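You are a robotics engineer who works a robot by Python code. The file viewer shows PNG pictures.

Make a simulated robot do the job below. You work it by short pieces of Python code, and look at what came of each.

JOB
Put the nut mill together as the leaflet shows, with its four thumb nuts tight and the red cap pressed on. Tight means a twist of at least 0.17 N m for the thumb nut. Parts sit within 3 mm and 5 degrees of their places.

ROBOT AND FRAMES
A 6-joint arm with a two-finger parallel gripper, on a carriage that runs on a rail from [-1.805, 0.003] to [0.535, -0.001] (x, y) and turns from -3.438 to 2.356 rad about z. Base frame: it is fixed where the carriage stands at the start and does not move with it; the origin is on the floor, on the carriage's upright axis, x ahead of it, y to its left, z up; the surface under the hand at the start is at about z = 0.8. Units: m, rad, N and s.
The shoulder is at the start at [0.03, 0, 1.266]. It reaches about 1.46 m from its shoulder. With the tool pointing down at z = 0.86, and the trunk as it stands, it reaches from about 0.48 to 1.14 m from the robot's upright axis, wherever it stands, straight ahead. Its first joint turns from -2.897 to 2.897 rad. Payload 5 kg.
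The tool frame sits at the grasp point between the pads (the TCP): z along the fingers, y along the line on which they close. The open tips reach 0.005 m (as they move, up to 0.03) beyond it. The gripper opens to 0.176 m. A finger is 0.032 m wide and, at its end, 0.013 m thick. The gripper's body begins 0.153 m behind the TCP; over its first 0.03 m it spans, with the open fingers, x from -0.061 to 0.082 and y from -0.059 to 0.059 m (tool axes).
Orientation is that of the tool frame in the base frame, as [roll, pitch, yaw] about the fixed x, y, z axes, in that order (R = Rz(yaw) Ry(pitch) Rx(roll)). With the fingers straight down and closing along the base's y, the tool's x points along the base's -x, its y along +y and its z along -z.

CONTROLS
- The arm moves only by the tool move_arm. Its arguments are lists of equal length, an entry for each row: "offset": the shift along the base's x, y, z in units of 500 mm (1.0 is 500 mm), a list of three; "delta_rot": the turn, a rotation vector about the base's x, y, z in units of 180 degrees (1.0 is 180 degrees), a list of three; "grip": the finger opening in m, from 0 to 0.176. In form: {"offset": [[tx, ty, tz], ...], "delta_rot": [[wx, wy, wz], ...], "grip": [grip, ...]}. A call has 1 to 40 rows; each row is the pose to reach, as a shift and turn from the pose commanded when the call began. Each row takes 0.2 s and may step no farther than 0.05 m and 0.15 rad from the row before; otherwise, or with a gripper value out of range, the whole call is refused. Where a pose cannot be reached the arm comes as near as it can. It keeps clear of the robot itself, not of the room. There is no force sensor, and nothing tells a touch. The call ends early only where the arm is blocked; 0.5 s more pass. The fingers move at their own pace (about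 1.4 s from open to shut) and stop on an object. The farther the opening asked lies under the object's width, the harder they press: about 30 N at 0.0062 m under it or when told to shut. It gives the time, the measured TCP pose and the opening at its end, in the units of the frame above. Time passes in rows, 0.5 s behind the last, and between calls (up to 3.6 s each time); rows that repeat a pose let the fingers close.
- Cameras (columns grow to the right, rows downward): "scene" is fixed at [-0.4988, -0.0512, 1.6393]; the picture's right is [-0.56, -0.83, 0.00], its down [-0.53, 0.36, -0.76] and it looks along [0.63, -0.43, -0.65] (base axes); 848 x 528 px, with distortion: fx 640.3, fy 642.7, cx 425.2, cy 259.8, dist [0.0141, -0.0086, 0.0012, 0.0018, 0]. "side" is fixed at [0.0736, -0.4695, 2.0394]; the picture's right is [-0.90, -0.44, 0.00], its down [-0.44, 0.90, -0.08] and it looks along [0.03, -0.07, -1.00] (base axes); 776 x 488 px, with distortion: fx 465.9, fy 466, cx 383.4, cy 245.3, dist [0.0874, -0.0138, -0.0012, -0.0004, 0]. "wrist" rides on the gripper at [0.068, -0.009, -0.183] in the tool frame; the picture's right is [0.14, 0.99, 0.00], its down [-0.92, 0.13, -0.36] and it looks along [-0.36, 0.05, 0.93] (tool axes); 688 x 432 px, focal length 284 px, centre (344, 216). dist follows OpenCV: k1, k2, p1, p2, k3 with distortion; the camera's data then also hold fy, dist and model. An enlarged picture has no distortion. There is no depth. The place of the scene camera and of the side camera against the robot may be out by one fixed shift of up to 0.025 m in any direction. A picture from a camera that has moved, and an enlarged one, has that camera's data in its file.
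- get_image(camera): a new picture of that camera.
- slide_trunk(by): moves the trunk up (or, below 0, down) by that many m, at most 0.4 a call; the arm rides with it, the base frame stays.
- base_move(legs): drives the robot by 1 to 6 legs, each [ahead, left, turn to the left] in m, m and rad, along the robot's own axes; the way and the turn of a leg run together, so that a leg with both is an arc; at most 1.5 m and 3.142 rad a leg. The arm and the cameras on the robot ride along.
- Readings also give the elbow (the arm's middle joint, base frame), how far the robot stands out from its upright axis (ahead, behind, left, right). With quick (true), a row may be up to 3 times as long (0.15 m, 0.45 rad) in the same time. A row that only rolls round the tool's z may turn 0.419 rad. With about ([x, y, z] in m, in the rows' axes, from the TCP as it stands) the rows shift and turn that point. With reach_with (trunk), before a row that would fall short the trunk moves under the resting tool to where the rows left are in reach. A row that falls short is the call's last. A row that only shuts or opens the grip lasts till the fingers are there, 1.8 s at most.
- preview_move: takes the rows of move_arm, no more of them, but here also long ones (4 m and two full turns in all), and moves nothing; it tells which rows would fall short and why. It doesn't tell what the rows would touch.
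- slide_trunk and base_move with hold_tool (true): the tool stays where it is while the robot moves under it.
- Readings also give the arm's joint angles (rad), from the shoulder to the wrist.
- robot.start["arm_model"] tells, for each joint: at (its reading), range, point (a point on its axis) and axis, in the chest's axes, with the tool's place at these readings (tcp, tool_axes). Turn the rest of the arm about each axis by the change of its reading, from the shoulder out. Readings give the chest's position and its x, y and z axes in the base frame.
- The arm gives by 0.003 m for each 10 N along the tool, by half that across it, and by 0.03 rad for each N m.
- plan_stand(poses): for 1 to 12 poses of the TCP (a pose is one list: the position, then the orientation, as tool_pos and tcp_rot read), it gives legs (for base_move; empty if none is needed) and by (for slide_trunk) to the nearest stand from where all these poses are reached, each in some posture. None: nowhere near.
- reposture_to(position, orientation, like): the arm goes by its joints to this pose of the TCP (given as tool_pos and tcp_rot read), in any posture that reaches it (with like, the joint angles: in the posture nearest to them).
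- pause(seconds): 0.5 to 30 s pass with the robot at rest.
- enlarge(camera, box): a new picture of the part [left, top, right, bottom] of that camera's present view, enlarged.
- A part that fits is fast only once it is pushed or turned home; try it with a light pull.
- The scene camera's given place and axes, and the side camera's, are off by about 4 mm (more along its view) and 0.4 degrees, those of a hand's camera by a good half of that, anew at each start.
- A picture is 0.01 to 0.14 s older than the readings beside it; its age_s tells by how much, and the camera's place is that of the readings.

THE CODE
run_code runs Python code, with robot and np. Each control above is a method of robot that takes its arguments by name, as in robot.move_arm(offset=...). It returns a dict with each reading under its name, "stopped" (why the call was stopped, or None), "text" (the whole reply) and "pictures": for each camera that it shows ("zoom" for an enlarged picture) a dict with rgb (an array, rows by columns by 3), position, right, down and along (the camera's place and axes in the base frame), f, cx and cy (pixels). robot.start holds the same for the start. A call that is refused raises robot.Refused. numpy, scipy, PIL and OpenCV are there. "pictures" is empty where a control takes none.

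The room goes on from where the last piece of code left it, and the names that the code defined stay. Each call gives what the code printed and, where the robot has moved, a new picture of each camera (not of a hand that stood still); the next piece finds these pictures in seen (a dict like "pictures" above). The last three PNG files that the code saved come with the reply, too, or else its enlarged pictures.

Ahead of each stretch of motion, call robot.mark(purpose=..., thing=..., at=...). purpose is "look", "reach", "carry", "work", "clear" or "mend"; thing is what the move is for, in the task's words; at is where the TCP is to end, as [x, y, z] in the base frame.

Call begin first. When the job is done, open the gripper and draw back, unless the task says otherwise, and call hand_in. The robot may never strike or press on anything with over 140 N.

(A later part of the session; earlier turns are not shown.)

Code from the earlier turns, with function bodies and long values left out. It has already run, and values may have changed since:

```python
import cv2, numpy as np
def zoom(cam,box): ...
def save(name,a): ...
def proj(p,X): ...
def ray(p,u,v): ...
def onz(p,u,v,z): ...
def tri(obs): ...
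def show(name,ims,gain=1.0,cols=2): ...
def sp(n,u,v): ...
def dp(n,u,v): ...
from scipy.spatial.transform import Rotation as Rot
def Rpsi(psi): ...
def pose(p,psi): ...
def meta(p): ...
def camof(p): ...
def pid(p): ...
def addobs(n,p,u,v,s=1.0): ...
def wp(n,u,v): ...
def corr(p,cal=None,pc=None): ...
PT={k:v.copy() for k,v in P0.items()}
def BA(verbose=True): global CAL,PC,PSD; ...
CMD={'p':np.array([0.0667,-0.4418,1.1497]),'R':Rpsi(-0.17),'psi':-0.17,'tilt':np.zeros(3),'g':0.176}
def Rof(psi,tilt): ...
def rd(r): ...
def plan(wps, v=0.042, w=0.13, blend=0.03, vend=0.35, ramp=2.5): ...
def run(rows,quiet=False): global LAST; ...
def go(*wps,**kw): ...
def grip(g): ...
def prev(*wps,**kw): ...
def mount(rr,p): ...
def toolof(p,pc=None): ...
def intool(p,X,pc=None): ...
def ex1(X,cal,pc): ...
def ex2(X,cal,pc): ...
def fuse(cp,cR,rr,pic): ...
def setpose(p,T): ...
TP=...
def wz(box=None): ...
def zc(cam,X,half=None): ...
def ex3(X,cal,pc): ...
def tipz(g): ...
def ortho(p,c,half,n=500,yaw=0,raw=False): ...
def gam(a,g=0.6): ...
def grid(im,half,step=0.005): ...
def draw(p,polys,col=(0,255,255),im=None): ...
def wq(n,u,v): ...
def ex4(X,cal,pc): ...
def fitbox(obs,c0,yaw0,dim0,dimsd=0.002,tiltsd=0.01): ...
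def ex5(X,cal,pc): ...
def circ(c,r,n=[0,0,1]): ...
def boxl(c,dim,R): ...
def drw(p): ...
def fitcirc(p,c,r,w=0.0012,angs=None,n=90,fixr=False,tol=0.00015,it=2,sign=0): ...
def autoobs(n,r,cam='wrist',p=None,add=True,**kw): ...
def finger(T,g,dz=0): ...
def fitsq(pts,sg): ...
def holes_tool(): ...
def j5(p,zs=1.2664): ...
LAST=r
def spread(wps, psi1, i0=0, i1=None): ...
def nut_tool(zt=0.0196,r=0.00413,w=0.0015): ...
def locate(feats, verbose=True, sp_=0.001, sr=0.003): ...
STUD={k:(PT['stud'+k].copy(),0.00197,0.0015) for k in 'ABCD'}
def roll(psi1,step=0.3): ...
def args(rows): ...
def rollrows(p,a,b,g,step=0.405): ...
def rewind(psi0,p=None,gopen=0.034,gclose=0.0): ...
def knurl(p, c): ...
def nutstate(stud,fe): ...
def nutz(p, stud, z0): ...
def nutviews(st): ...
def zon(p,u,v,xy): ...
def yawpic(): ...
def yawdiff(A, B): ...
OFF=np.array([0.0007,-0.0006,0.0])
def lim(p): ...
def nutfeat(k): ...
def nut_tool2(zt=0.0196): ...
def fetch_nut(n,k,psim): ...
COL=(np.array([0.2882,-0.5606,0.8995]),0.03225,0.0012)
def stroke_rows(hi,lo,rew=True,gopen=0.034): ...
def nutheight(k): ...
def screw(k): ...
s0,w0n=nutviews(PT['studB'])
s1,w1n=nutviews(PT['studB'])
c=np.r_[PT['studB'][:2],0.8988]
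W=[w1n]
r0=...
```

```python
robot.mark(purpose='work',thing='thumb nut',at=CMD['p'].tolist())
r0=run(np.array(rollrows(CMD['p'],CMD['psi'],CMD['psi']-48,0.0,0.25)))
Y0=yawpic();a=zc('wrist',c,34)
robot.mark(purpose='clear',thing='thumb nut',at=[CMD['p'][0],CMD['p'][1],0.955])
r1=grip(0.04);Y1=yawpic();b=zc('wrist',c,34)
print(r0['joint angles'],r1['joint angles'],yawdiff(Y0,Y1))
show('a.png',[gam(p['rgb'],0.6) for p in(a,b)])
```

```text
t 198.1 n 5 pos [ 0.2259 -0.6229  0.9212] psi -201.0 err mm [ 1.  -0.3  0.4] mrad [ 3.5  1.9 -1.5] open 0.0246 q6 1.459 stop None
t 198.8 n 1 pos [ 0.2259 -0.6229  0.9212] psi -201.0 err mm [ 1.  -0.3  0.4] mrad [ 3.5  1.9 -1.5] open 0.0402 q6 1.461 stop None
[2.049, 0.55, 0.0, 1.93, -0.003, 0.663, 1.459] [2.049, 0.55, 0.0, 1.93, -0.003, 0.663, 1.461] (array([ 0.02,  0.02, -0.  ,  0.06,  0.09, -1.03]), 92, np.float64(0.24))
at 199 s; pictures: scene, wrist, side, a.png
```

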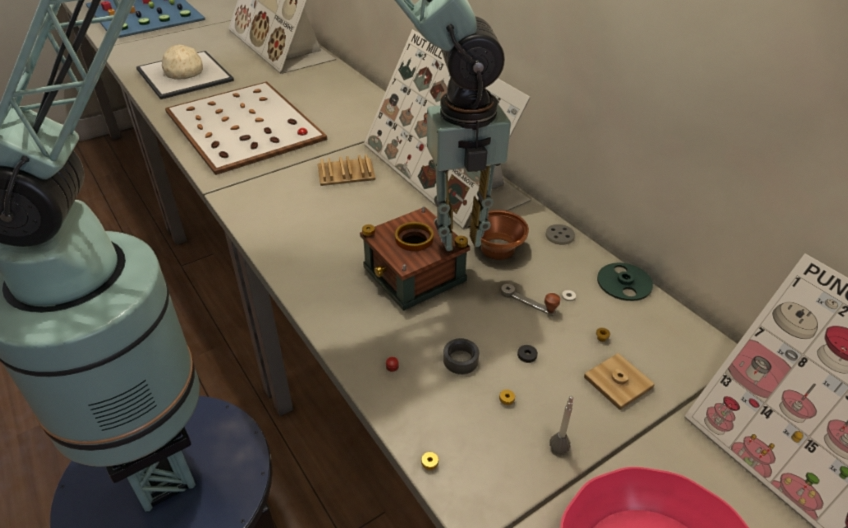

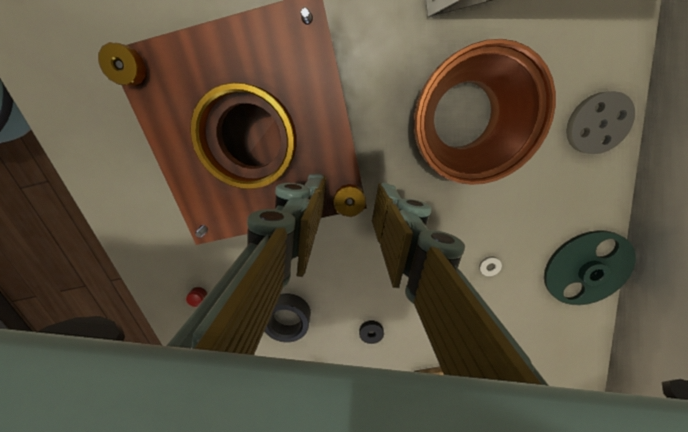

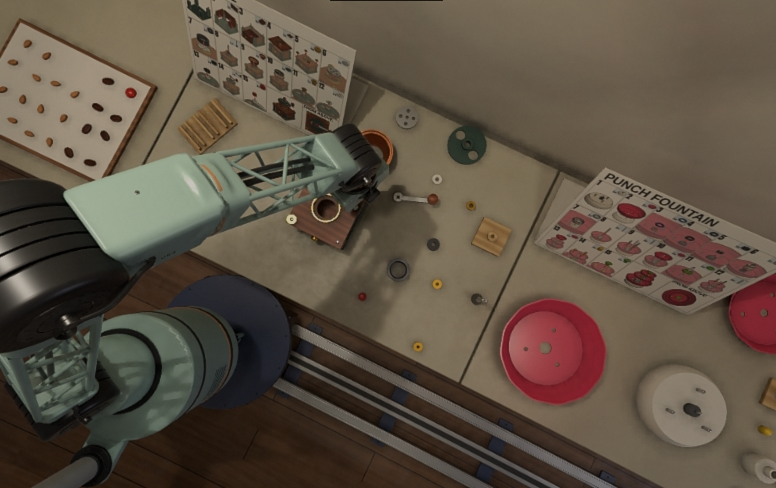

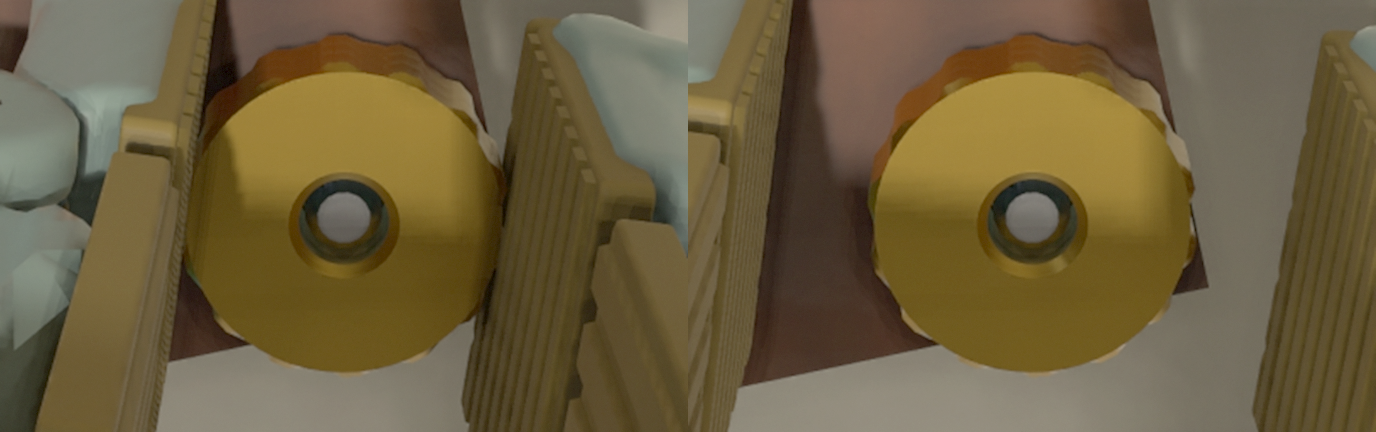

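```python
def lag(r):
    q=r['joint angles'];return (-np.radians(CMD['psi'])-0.003-(q[0]+q[6]+q[4]*np.cos(q[5])))*1000
def snug(first,step=11,nmax=8):
    d=first
    for i in range(nmax):
        r=run(np.array(rollrows(CMD['p'],CMD['psi'],CMD['psi']-d,0.0,0.3)),quiet=True);d=step
        print(' psi',round(CMD['psi'],1),'open',r['opening'],'lag mrad',round(lag(r),1))
        if lag(r)>9: return r
    return r
print(lag(r0),lag(r1))
robot.mark(purpose='work',thing='thumb nut',at=CMD['p'].tolist())
r=grip(0.0);print(lag(r))
r0=snug(20)
Y0=yawpic();a=zc('wrist',c,34)
robot.mark(purpose='clear',thing='thumb nut',at=[CMD['p'][0],CMD['p'][1],0.955])
r1=grip(0.04);Y1=yawpic();b=zc('wrist',c,34)
print(lag(r1),yawdiff(Y0,Y1),nutheight('B')[0])
show('a.png',[gam(p['rgb'],0.6) for p in(a,b)])
```

```text
-0.5237555051831322 -2.523755505182912
t 199.6 n 1 pos [ 0.2259 -0.6229  0.9212] psi -201.0 err mm [ 1.  -0.3  0.4] mrad [ 3.5  1.9 -1.5] open 0.0242 q6 1.461 stop None
-2.523755505182912
 psi -221.0 open 0.0242 lag mrad 5.7
 psi -232.0 open 0.0248 lag mrad 4.1
 psi -243.0 open 0.0248 lag mrad 2.5
 psi -254.0 open 0.0236 lag mrad -4.5
 psi -265.0 open 0.0237 lag mrad 6.7
 psi -276.0 open 0.0244 lag mrad 5.7
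 psi -287.0 open 0.0244 lag mrad 1.7
 psi -298.0 open 0.0242 lag mrad 110.9
t 206.4 n 1 pos [ 0.2238 -0.6224  0.9209] psi -298.0 err mm [-1.1  0.2  0.1] mrad [ -9.3 -12.9 106.5] open 0.0397 q6 3.005 stop None
106.38140399818141 (array([-1.6 ,  0.18,  0.18,  3.94,  2.95, -5.36]), 108, np.float64(0.23)) (np.float64(0.6153846153846154), array([ 0.2259, -0.623 ,  0.9028]))
at 206 s; pictures: scene, wrist, side, a.png
```

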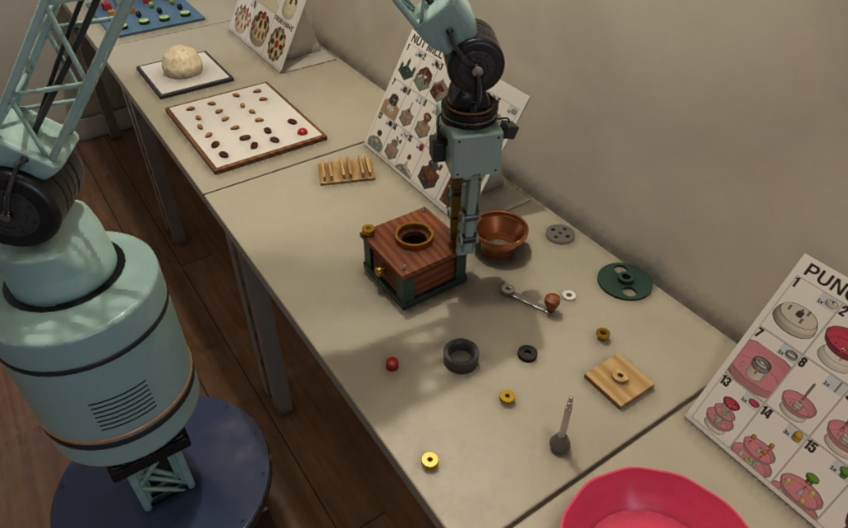

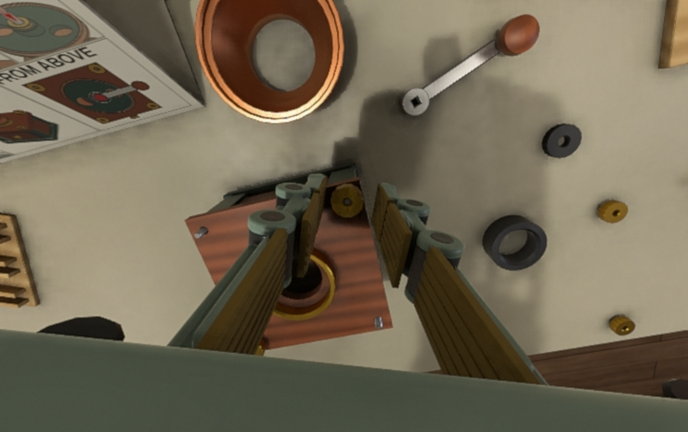

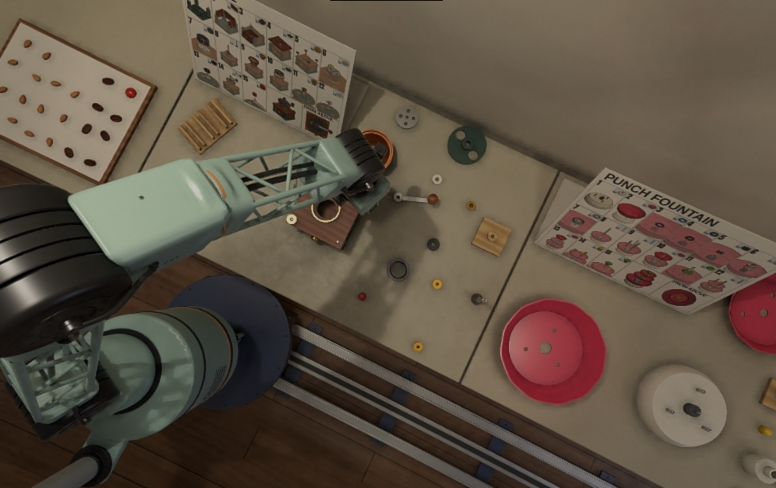

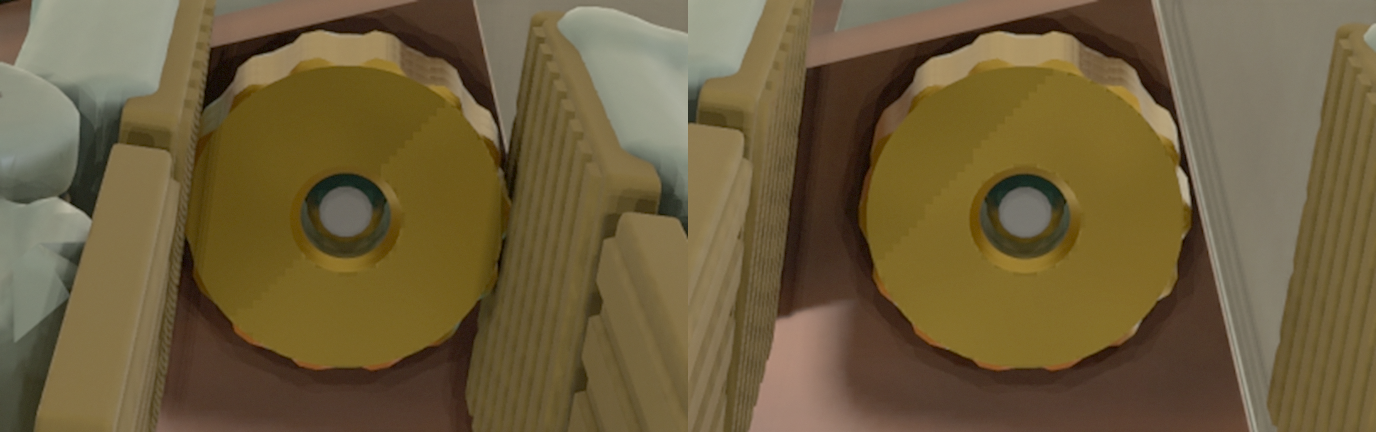

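```python
print(LAST['text'])
for d in (0,3,-3):
    print(d,robot.preview_move(offset=[[0,0,0.02]],delta_rot=[[0,0,d/180]],grip=[0.04])['text'])
```

```text
time: 206.4
tool_pos: [0.2238, -0.6224, 0.9209]
tcp_rot: [-3.126, -0.003, -1.953]
opening: 0.0397
joint angles: [2.063, 0.55, 0.0, 1.932, 0.03, 0.66, 3.005]
elbow: [0.3724, -0.3333, 1.5994]
joints allow a turn about the tool's z of: [0.0, -5.934]
trunk travel left (down, up): [-0.033, 0.317]
robot x, y, heading: [0.5195, -0.0032, -0.007]
stands out: [0.247, 2.557, 0.257, 0.707]
chest position: [0.5226, -0.0013, 1.0673]
chest axes: [[1.0, -0.0031, 0.0001], [0.0031, 1.0, 0.0], [-0.0001, 0.0, 1.0]]
0 every row is in reach
3 every row is in reach
-3 every row is in reach
at 206 s; pictures: scene, wrist, side
```

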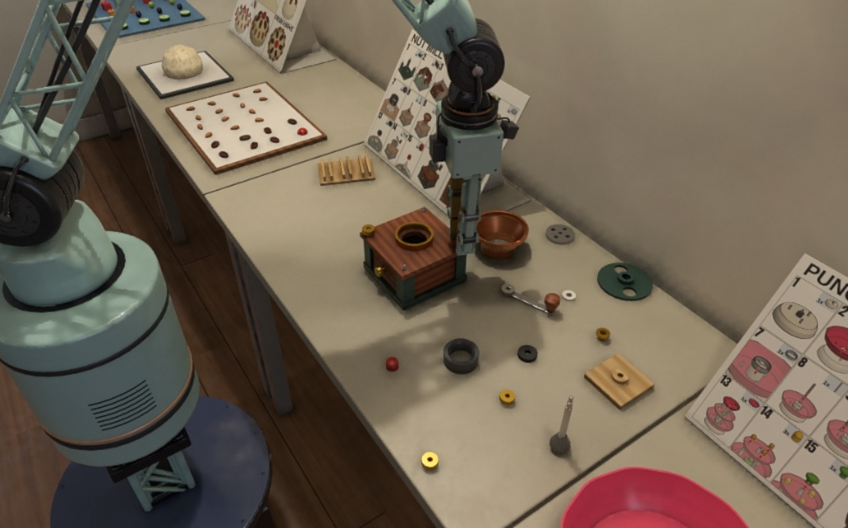

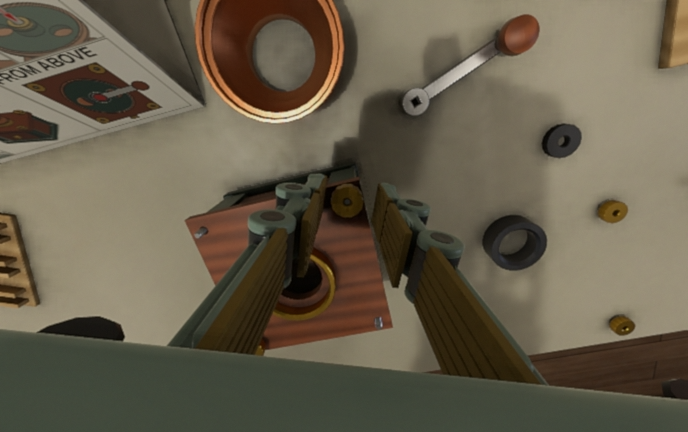

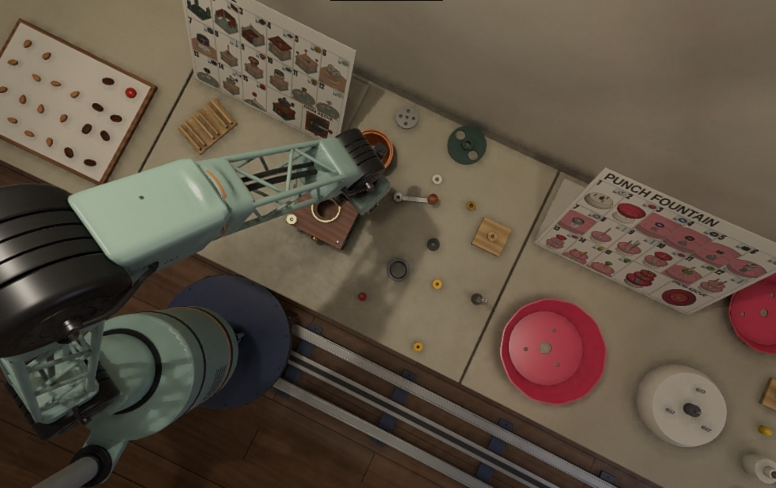

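```python
p=CMD['p'].copy();c=PT['nut2']-OFF;u=(c-p)*[1,1,0];u/=np.linalg.norm(u)
robot.mark(purpose='reach',thing='thumb nut',at=[c[0],c[1],0.8308])
w=spread([dict(p=[p[0],p[1],0.95],v=0.025),dict(p=np.r_[p[:2]+0.03*u[:2],0.962],g=0.04),dict(p=np.r_[c[:2]-0.02*u[:2],0.945]),dict(p=[c[0],c[1],0.9]),dict(p=[c[0],c[1],0.865],v=0.028)],-130,0,5)
r=go(*w,w=0.146);print(r['text'],lag(r))
T,ims=locate([(PT['nut2'],0.00415,0.0025),(PT['wheel'],0.00608,0.0025),(PT['washer'],0.0053,0.003),(PT['nut4'],0.00415,0.003)],sp_=0.002,sr=0.005)
```

```text
t 211.1 n 22 pos [-0.0484 -0.5106  0.8654] psi -130.0 err mm [-1.2  3.5  0.4] mrad [ 13.8  11.7 105.4] open 0.0397 q6 -0.244 stop None
time: 211.1
tool_pos: [-0.0484, -0.5106, 0.8654]
tcp_rot: [-3.124, -0.004, 0.978]
opening: 0.0397
joint angles: [2.424, 0.703, 0.0, 1.749, -0.026, 0.688, -0.244]
elbow: [0.2075, -0.2984, 1.5304]
joints allow a turn about the tool's z of: [3.142, -2.618]
trunk travel left (down, up): [-0.033, 0.317]
robot x, y, heading: [0.5195, -0.0032, -0.007]
stands out: [0.247, 2.557, 0.257, 0.589]
chest position: [0.5227, -0.0013, 1.0673]
chest axes: [[1.0, -0.003, 0.0], [0.003, 1.0, 0.0], [0.0, 0.0, 1.0]] 106.01348378918286
  feat [-0.0465 -0.5147  0.8114] d [ 0.43 -0.07] r 3.35 inl 0.57 False
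  feat [ 0.0061 -0.6046  0.8077] d [-1.82 -1.23] r 4.91 inl 0.32 False
  feat [ 0.0724 -0.7665  0.8036] d [-5.26 -4.79] r 8.18 inl 0.24 False
locate n 0 res [] tool-cmd mm [-0.68  1.06 -0.04] mrad [ 8.1  6.8 63.2]
at 211 s; pictures: scene, wrist, side, 648_zoom.png, 650_zoom.png, 652_zoom.png
```

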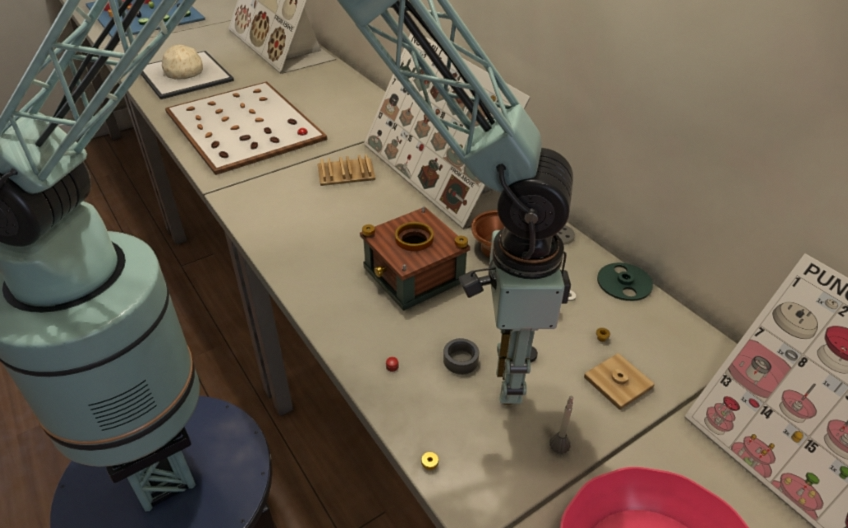

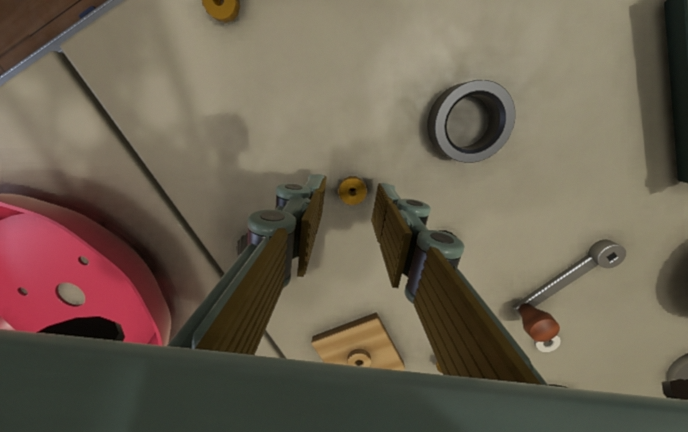

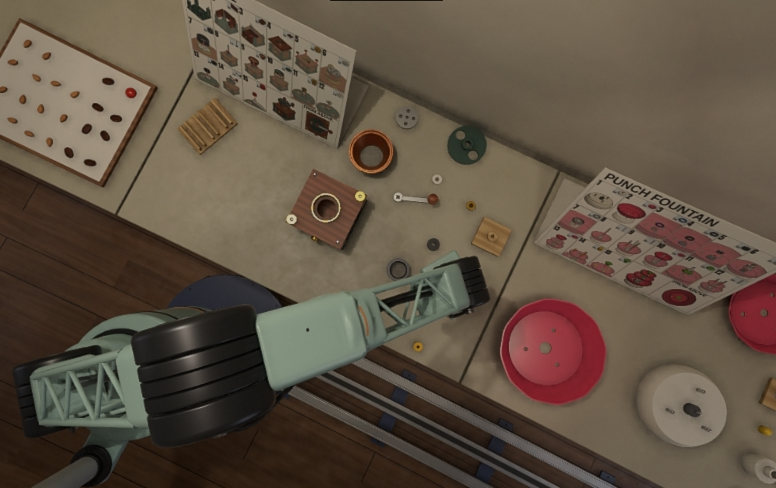

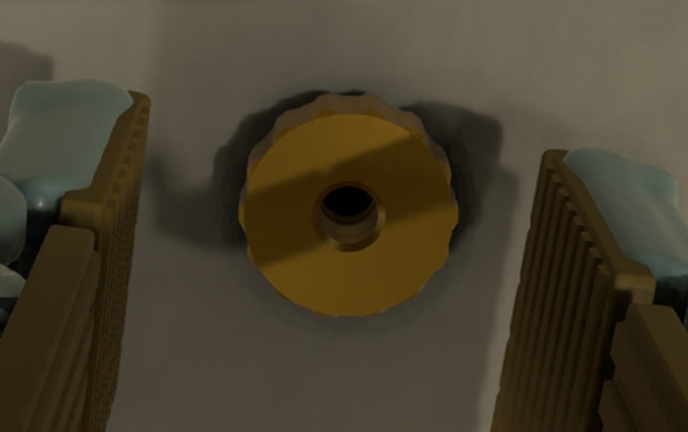

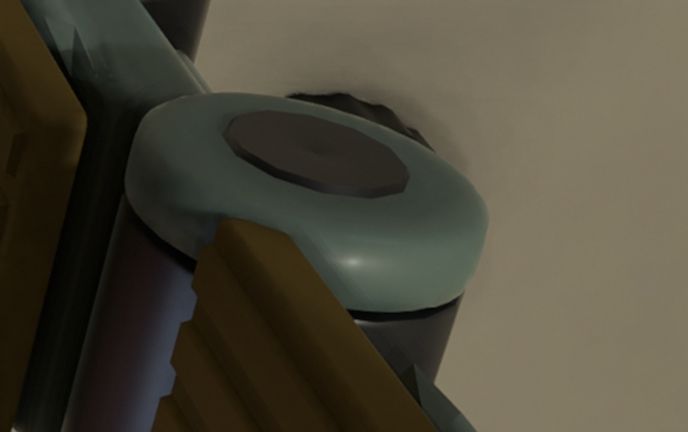

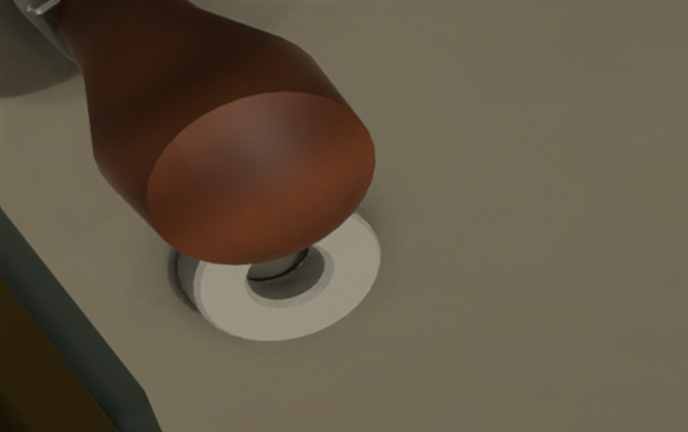

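```python
AM=robot.start['arm_model']
def fk(r):
    q=np.array(r['joint angles'])-np.array(AM['at']);R=Rot.identity();t=np.zeros(3)
    for i in range(7):
        a=np.array(AM['axis'][i])
        if np.linalg.norm(a)<0.5: continue
        Ri=Rot.from_rotvec(a/np.linalg.norm(a)*q[i]);pi=np.array(AM['point'][i]);t=t+R.apply(pi-Ri.apply(pi));R=R*Ri
    Rc=Rot.from_euler('z',-0.003);return np.array([0.5227,-0.0013,1.0673])+Rc.apply(t+R.apply(AM['tcp'])),Rc*R*Rpsi(0)
def split(R):
    zz=R.apply([0,0,1]);ax=np.cross([0,0,-1],zz);tl=Rot.from_rotvec(ax);y=(tl.inv()*R*Rpsi(0).inv()).as_rotvec()[2];return np.degrees(y),ax
for rr in (r1,r): print(split(rd(rr)[1]),split(fk(rr)[1]),fk(rr)[0],rd(rr)[0])
d=Rot.from_euler('z',168,degrees=True)
ax=np.mean([d.apply(split(rd(r1)[1])[1]),d.apply(split(fk(r1)[1])[1]),split(rd(r)[1])[1],split(fk(r)[1])[1]],0);print(ax)
CMD['psi']=-130+np.degrees(0.1065);CMD['tilt']=ax;CMD['R']=Rof(CMD['psi'],ax)
CMD['p']=CMD['p']+[-0.002,0.0015,0]
raw=robot.get_image(camera='wrist')['pictures']['wrist'];TP.pop(pid(raw),None)
T,ims=locate([(PT['nut2'],0.0119,0.002),(PT['ring'],0.0295,0.002),(PT['hub'],0.012,0.002)],sp_=0.002,sr=0.003)
show('a.png',ims,1.5)
```

```text
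(np.float64(68.10268272896788), array([-0.0086, -0.0133, -0.    ])) (np.float64(68.08739237392423), array([-0.0086, -0.0163, -0.    ])) [ 0.2247 -0.6217  0.9206] [ 0.2238 -0.6224  0.9209]
(np.float64(-123.96271161190658), array([0.0131, 0.0124, 0.    ])) (np.float64(-123.93432008067414), array([0.0112, 0.0122, 0.    ])) [-0.0468 -0.5143  0.8666] [-0.0484 -0.5106  0.8654]
[0.0118 0.0125 0.    ]
  feat [-0.0465 -0.5147  0.8114] d [-0.59  0.7 ] r 11.89 inl 0.6 False
  feat [ 0.0607 -0.5034  0.822 ] d [-0.14  0.57] r 29.52 inl 0.86 True
  feat [ 0.1447 -0.6773  0.8107] d [-0.68  0.82] r 12.09 inl 0.7 True
locate n 2 res [-0.1  0.1  0.1 -0.1] tool-cmd mm [ 0.55 -0.48  0.28] mrad [-0.1 -0.6  0.9]
at 211 s; pictures: a.png
```

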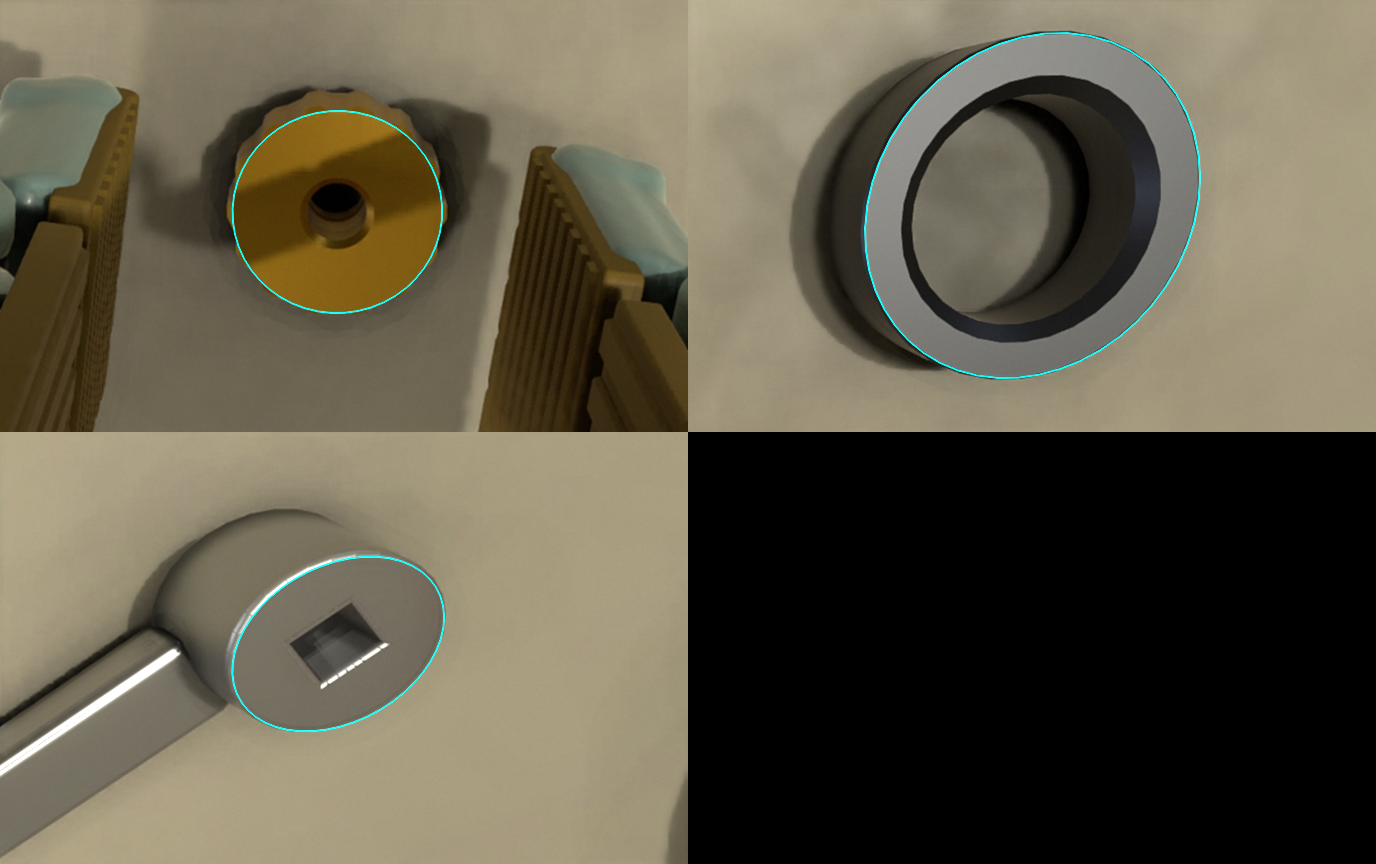

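```python
def multifit(p,g,r,w,span=0.0015,**kw):
    best=None
    for dx in(-span,0,span):
        for dy in(-span,0,span):
            try: c,rr,f=fitcirc(p,np.array(g)+[dx,dy,0],r,w,it=3,**kw)
            except Exception: continue
            if abs(rr-r)<max(0.00015,0.015*r) and (best is None or f>best[2]): best=(c,rr,f)
    return best
def nut_tool2(zt=0.0196):
    T=toolof(wz());g=T[0]+T[1]@np.array([0,0,zt]);p=zc('wrist',g,40)
    b=multifit(p,g,0.00417,0.0005,0.0007) or multifit(p,g,0.0119,0.0006,0.0007)
    o=intool(p,b[0]);print(' nut in tool',np.round(o*1000,2),round(b[1]*1000,2),round(b[2],2));return o,p
def carry_nut(k):
    o,pic=nut_tool2();assert np.abs(o[:2]).max()<0.002
    st=PT['stud'+k];hi,lo=lim(st);t=st-OFF-Rpsi(hi).apply([o[0],o[1],0]);p=CMD['p'].copy();u=(t-p)*[1,1,0];u/=np.linalg.norm(u)
    robot.mark(purpose='carry',thing='thumb nut',at=[t[0],t[1],0.921])
    w=spread([dict(p=[p[0],p[1],0.89],v=0.03),dict(p=np.r_[p[:2]+0.04*u[:2],0.955]),dict(p=np.r_[t[:2]-0.015*u[:2],0.96]),dict(p=[t[0],t[1],0.943],v=0.015),dict(p=[t[0],t[1],0.934],v=0.004),dict(p=[t[0],t[1],0.9208],v=0.004)],hi,0,4)
    go(*w,w=0.146);return pic
c=PT['nut2']-[0.00055,-0.0005,0]
robot.mark(purpose='reach',thing='thumb nut',at=[c[0],c[1],0.8308])
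go(dict(p=[c[0],c[1],0.848],psi=-112,tilt=np.zeros(3),v=0.015),dict(p=[c[0],c[1],0.8308],v=0.012))
CMD['tilt']=np.zeros(3)
r=grip(0.0);assert 0.022<r['opening']<0.026;print(split(fk(r)[1]))
pic=carry_nut('A');print(split(fk(LAST)[1]))
T,ims=locate([STUD['C'],COL,nutfeat('B'),nutfeat('D')])
o,pic2=nut_tool2()
show('a.png',[gam(x['rgb'],0.7) for x in(pic,pic2)])
```

```text
t 212.5 n 5 pos [-0.048  -0.515   0.8311] psi -112.0 err mm [-0.9 -0.8  0.3] mrad [-0.6 -1.5  1.2] open 0.0397 q6 -0.48 stop None
t 213.2 n 1 pos [-0.0479 -0.5149  0.8312] psi -112.0 err mm [-0.8 -0.7  0.4] mrad [-0.6 -1.5  1.2] open 0.0248 q6 -0.48 stop None
(np.float64(-111.88396259406267), array([-0.0021,  0.0005,  0.    ]))
 nut in tool [ 0.66 -0.17 19.6 ] 4.17 0.99
t 218.9 n 28 pos [ 0.3507 -0.622   0.9237] psi 61.5 err mm [0.5 0.3 2.9] mrad [ 3.   1.3 -1.8] open 0.0248 q6 -2.953 stop None
(np.float64(61.39286709284557), array([ 0.0036, -0.    ,  0.    ]))
  feat [ 0.2259 -0.4982  0.8971] d [ 1.46 -0.78] r 3.83 inl 0.52 False
  feat [ 0.2882 -0.5606  0.8995] d [-0.26  0.74] r 32.21 inl 0.63 True
  feat [ 0.2256 -0.6233  0.8991] d [-0.31  0.13] r 3.79 inl 0.69 False
  feat [ 0.3511 -0.4985  0.8991] d [-0.04 -0.03] r 3.78 inl 0.64 False
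locate n 1 res [-0.  -0.1] tool-cmd mm [ 0.45 -0.65  1.34] mrad [ 0.9  0.3 -1.7]
 nut in tool [ 0.63 -0.08 19.6 ] 4.18 0.81
at 219 s; pictures: scene, wrist, side, a.png
```

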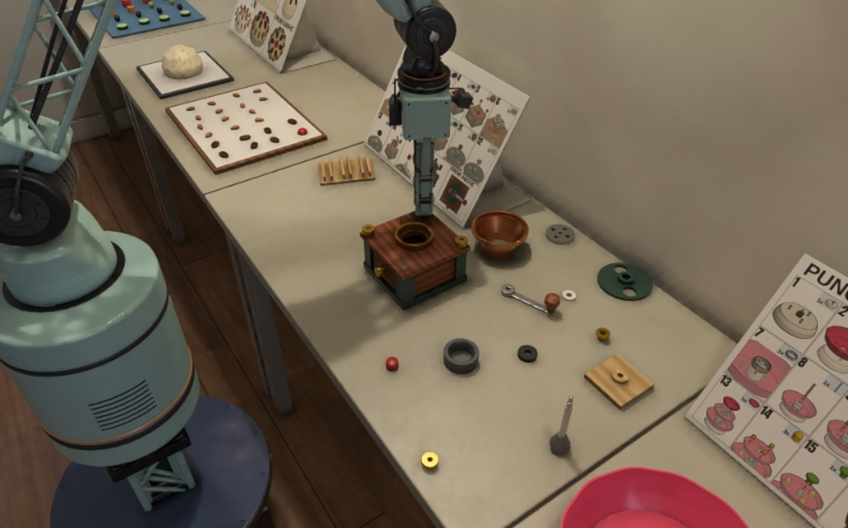

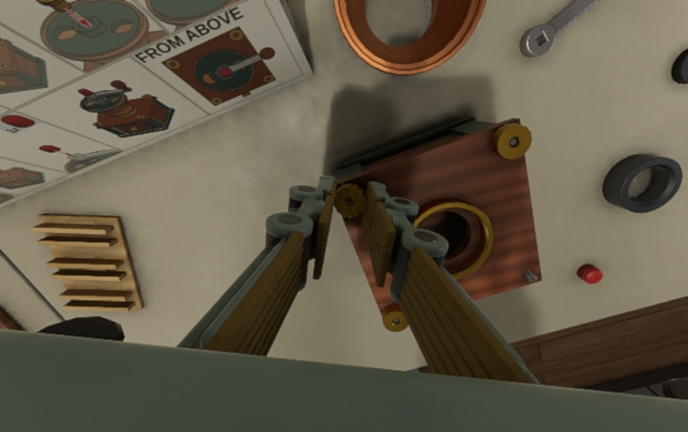

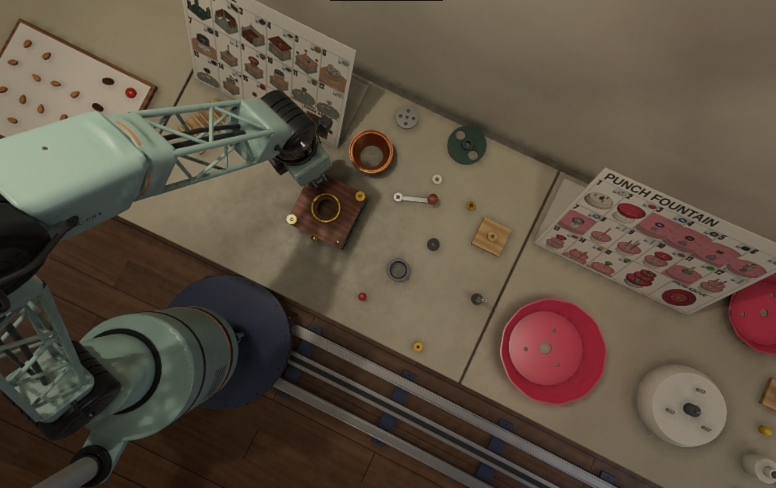

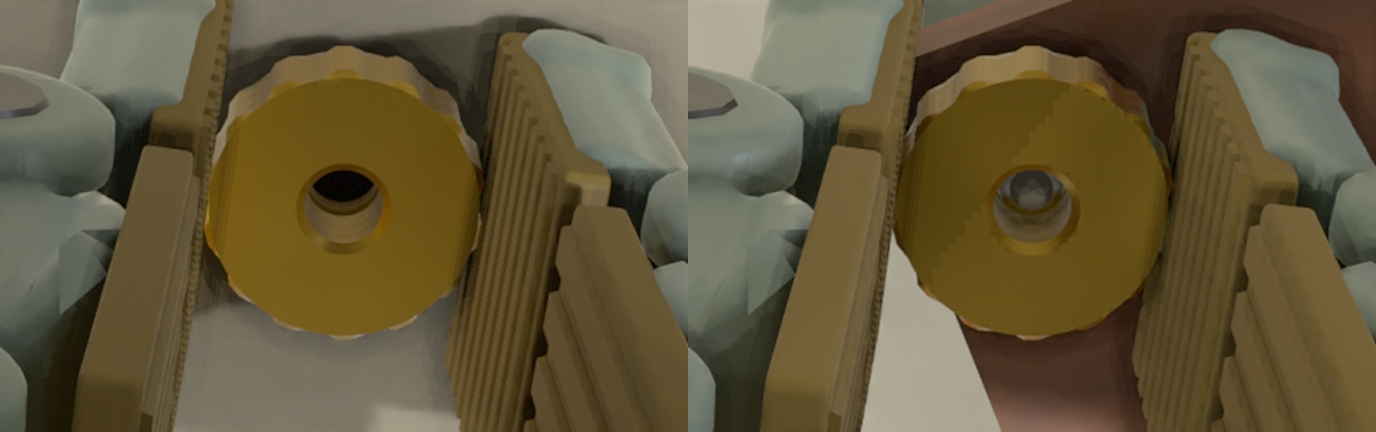

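```python
def screw(k):
    st=PT['stud'+k];hi,lo=lim(st);ax=np.r_[st[:2]-OFF[:2],CMD['p'][2]]
    robot.mark(purpose='work',thing='thumb nut',at=ax.tolist())
    a=CMD['psi']-7;run(np.array([np.r_[ax,a,0,0,0,0]]+rollrows(ax,a,lo,0.0)))
    for i in range(3): r=run(stroke_rows(hi,lo))
    hi5=lo+315 if r['opening']<0.024 else lo+337.5
    rows=stroke_rows(hi5,hi5-280);n=len(rollrows(ax,hi5,hi5-280,0))
    r=run(rows[:-n]);a=zc('wrist',np.r_[st[:2],0.899],34);o0=r['opening']
    r=run(rows[-n:]);b=zc('wrist',np.r_[st[:2],0.899],34)
    print('last stroke opening',o0,'->',r['opening'],'lag',lag(r),'room left',CMD['psi']-lo);return a,b
a,b=screw('A')
show('a.png',[gam(p['rgb'],0.6) for p in(a,b)])
```

```text
t 223.6 n 17 pos [ 0.3499 -0.6217  0.9214] psi -277.1 err mm [-0.1  1.3  0.6] mrad [ 5.3  1.9 -2.9] open 0.0242 q6 2.962 stop None
t 233.5 n 34 pos [ 0.3506 -0.6237  0.9195] psi -277.1 err mm [ 0.6 -0.7 -1.3] mrad [ 6.2  0.8 -3.9] open 0.0234 q6 2.962 stop None
t 243.5 n 34 pos [ 0.3498 -0.6245  0.9195] psi -277.1 err mm [-0.2 -1.5 -1.3] mrad [ 2.2  1.3 -4.9] open 0.0247 q6 2.962 stop None
t 253.4 n 34 pos [ 0.3511 -0.6239  0.9197] psi -277.1 err mm [ 1.1 -0.9 -1.1] mrad [ 0.9 -0.7 -6. ] open 0.0231 q6 2.957 stop None
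t 258.5 n 17 pos [ 0.3508 -0.6238  0.9202] psi 37.9 err mm [ 0.8 -0.8 -0.6] mrad [ 1.8 -4.9  4.4] open 0.0231 q6 -2.555 stop None
t 262.2 n 14 pos [ 0.3505 -0.6236  0.9213] psi -242.1 err mm [ 0.5 -0.6  0.5] mrad [ 1.6 -0.9 -1.8] open 0.0231 q6 2.344 stop None
last stroke opening 0.0231 -> 0.0231 lag -1.2234097681131928 room left 35.0
at 262 s; pictures: scene, wrist, side, a.png
```

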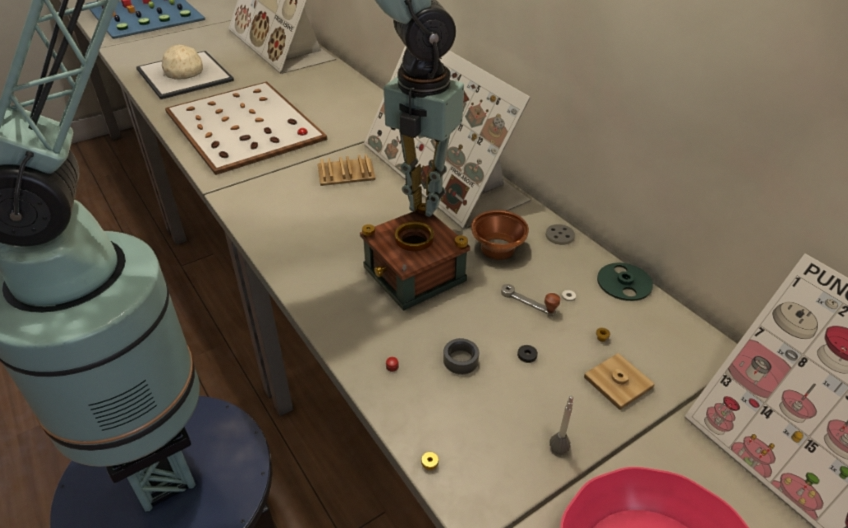

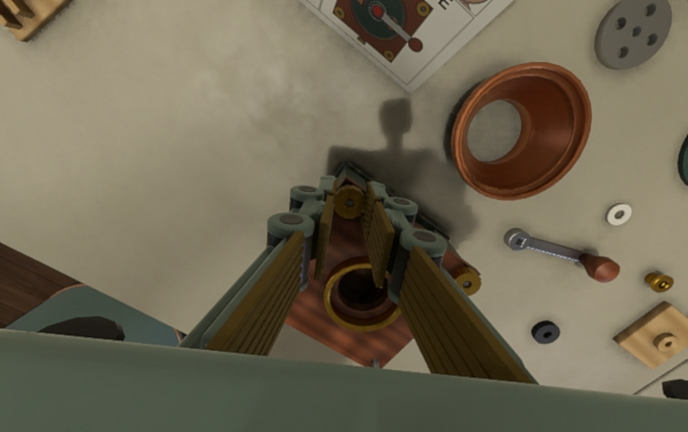

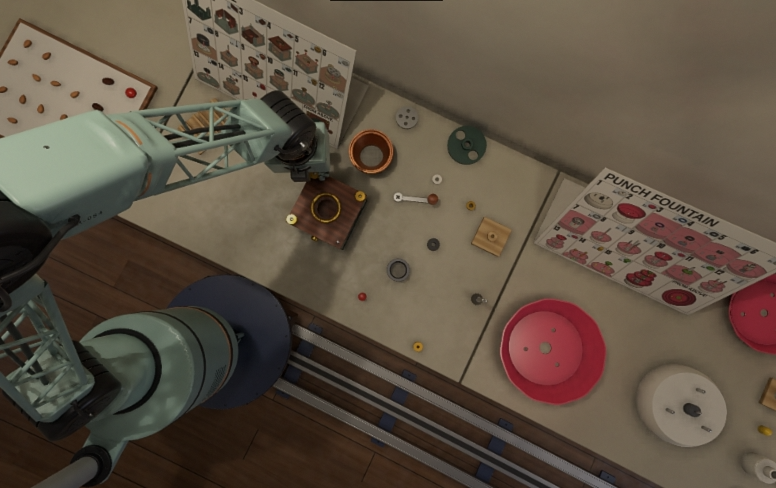

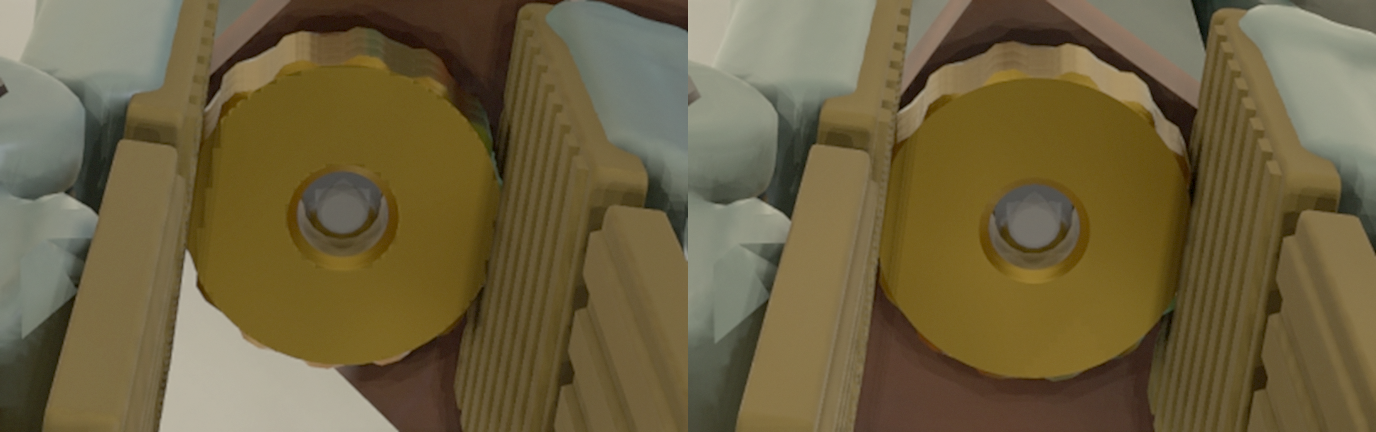

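```python
robot.mark(purpose='work',thing='thumb nut',at=CMD['p'].tolist())
st=PT['studA'];W=[b]
for d in (10,14):
    r=run(np.array(rollrows(CMD['p'],CMD['psi'],CMD['psi']-d,0.0,0.3)),quiet=True);print(CMD['psi'],r['opening'],lag(r));W.append(zc('wrist',np.r_[st[:2],0.899],34))
    if lag(r)>7: break
print(nutheight('A')[0])
show('a.png',[gam(p['rgb'],0.6) for p in W]+[gam(zc('scene',st,22)['rgb'],0.6)])
```

```text
-252.11916378547102 0.024 12.309515431319973
(np.float64(0.7115384615384616), array([ 0.3506, -0.6238,  0.9013]))
at 263 s; pictures: scene, wrist, side, a.png
```

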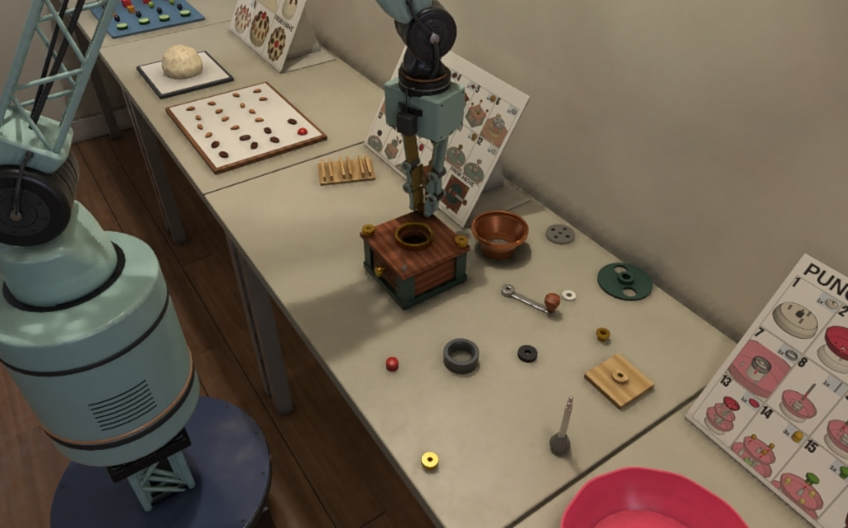

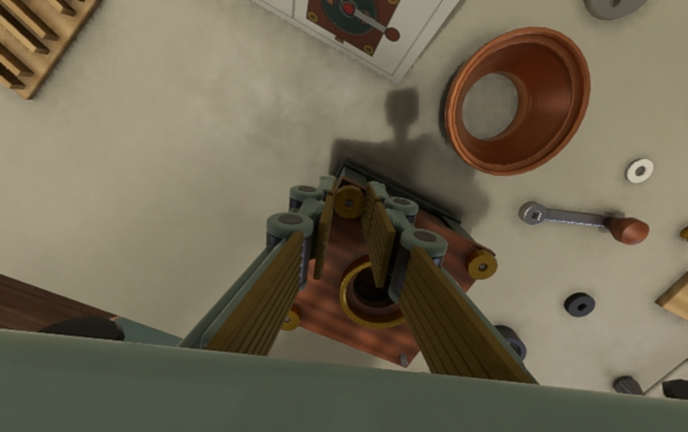

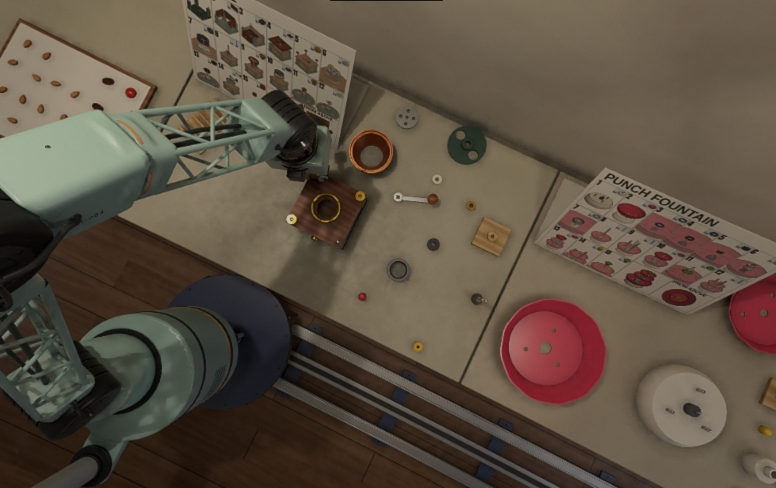

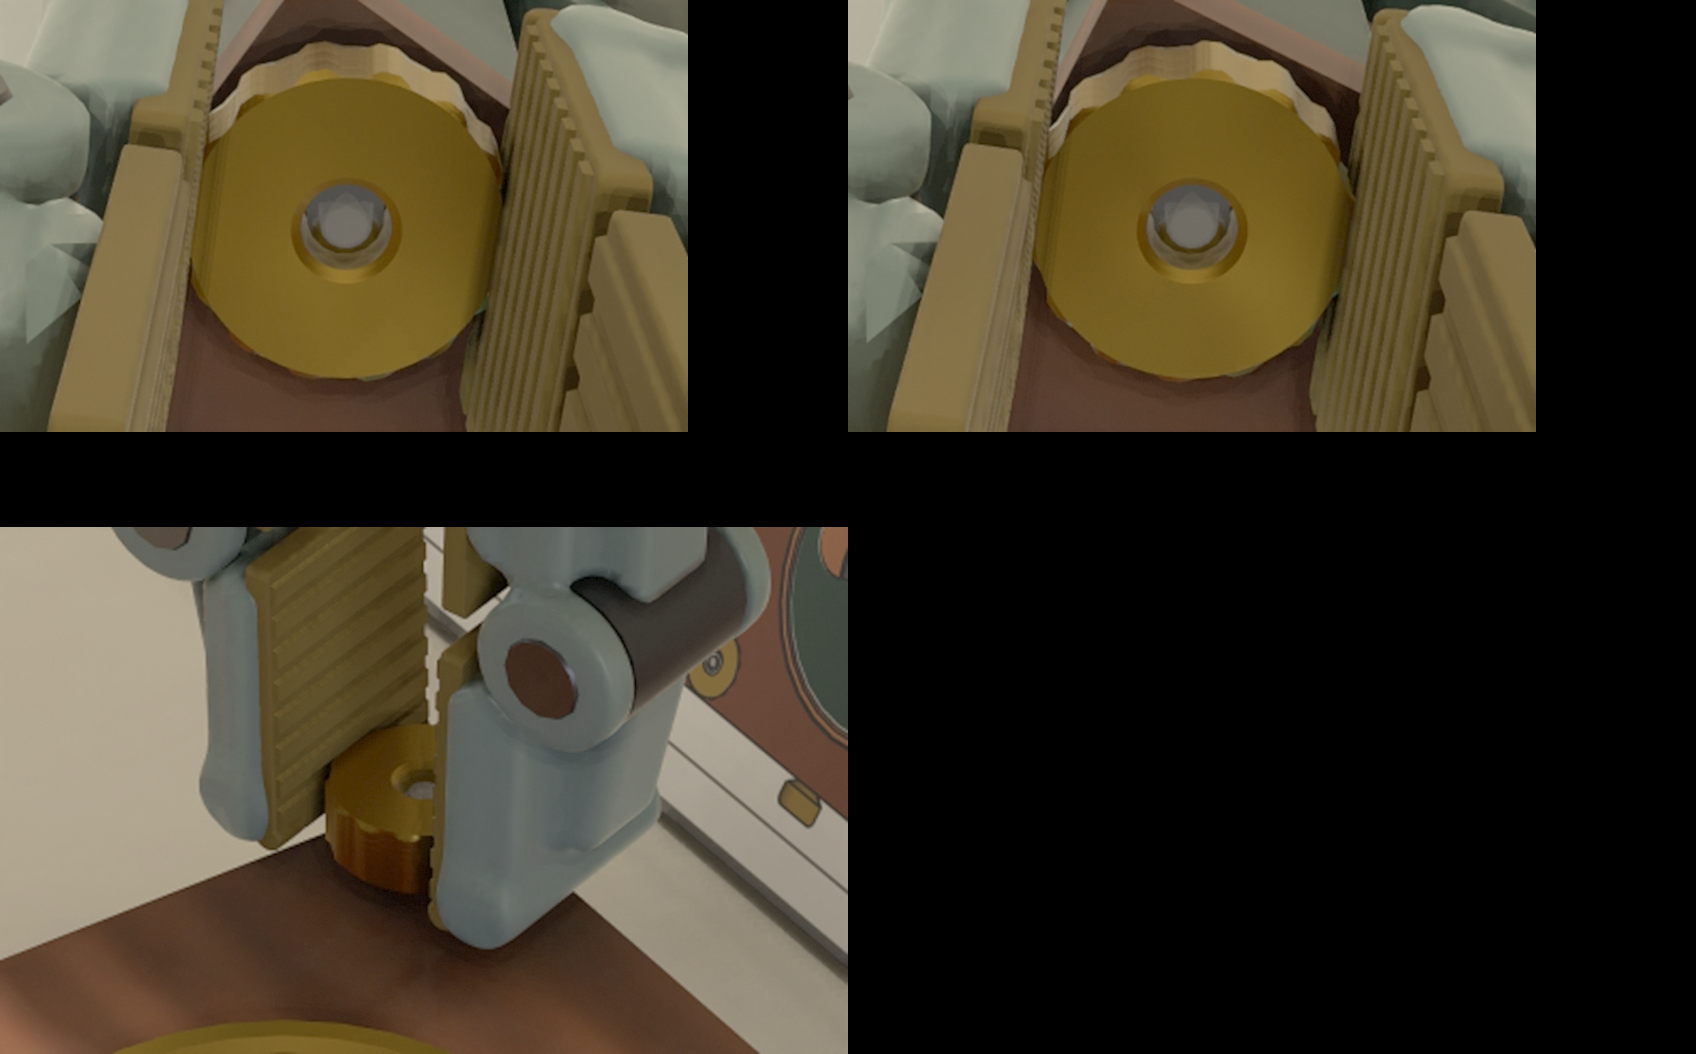

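```python
robot.mark(purpose='clear',thing='thumb nut',at=[CMD['p'][0],CMD['p'][1],0.955])
r=grip(0.04);print('lag after',lag(r))
p=CMD['p'].copy();c=PT['nut4']-OFF;zg=0.8308;u=(c-p)*[1,1,0];u/=np.linalg.norm(u)
robot.mark(purpose='reach',thing='thumb nut',at=[c[0],c[1],zg])
w=spread([dict(p=[p[0],p[1],0.95],v=0.025),dict(p=np.r_[p[:2]+0.03*u[:2],0.962]),dict(p=np.r_[c[:2]-0.03*u[:2],0.945]),dict(p=[c[0],c[1],0.9]),dict(p=[c[0],c[1],0.85],v=0.028),dict(p=[c[0],c[1],zg],v=0.012)],-95,0,5)
go(*w,w=0.146)
print([nutheight(k)[0] for k in 'ABD'])
r=grip(0.0);assert 0.022<r['opening']<0.026
pic=carry_nut('C')
o,pic2=nut_tool2()
show('a.png',[gam(x['rgb'],0.7) for x in(pic,pic2)])
```

```text
t 263.6 n 1 pos [ 0.3504 -0.6237  0.9213] psi -252.1 err mm [ 0.4 -0.7  0.5] mrad [2.1 0.1 2.7] open 0.0398 q6 2.517 stop None
lag after 0.3095154313195181
t 268.4 n 22 pos [-0.0712 -0.3475  0.8305] psi -95.0 err mm [ 0.4 -0.2 -0.3] mrad [ 1.7 -3.8 -1.5] open 0.0398 q6 -0.974 stop None
[(np.float64(0.75), array([ 0.351 , -0.6231,  0.9008])), (np.float64(0.5769230769230769), array([ 0.2262, -0.6226,  0.9   ])), (np.float64(0.5961538461538461), array([ 0.3511, -0.4984,  0.9013]))]
t 269.6 n 1 pos [-0.0711 -0.3476  0.8306] psi -95.0 err mm [ 0.5 -0.3 -0.2] mrad [ 1.7 -3.8 -1.5] open 0.0234 q6 -0.974 stop None
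 nut in tool [-0.84 -0.76 19.6 ] 4.06 0.48
t 275.1 n 24 pos [ 0.2265 -0.4973  0.9221] psi 46.2 err mm [2.5 0.4 1.3] mrad [ 1.1  1.1 -2.9] open 0.0234 q6 -2.95 stop None
 nut in tool [ 0.91 -1.19 19.6 ] 4.07 0.61
at 275 s; pictures: scene, wrist, side, a.png
```

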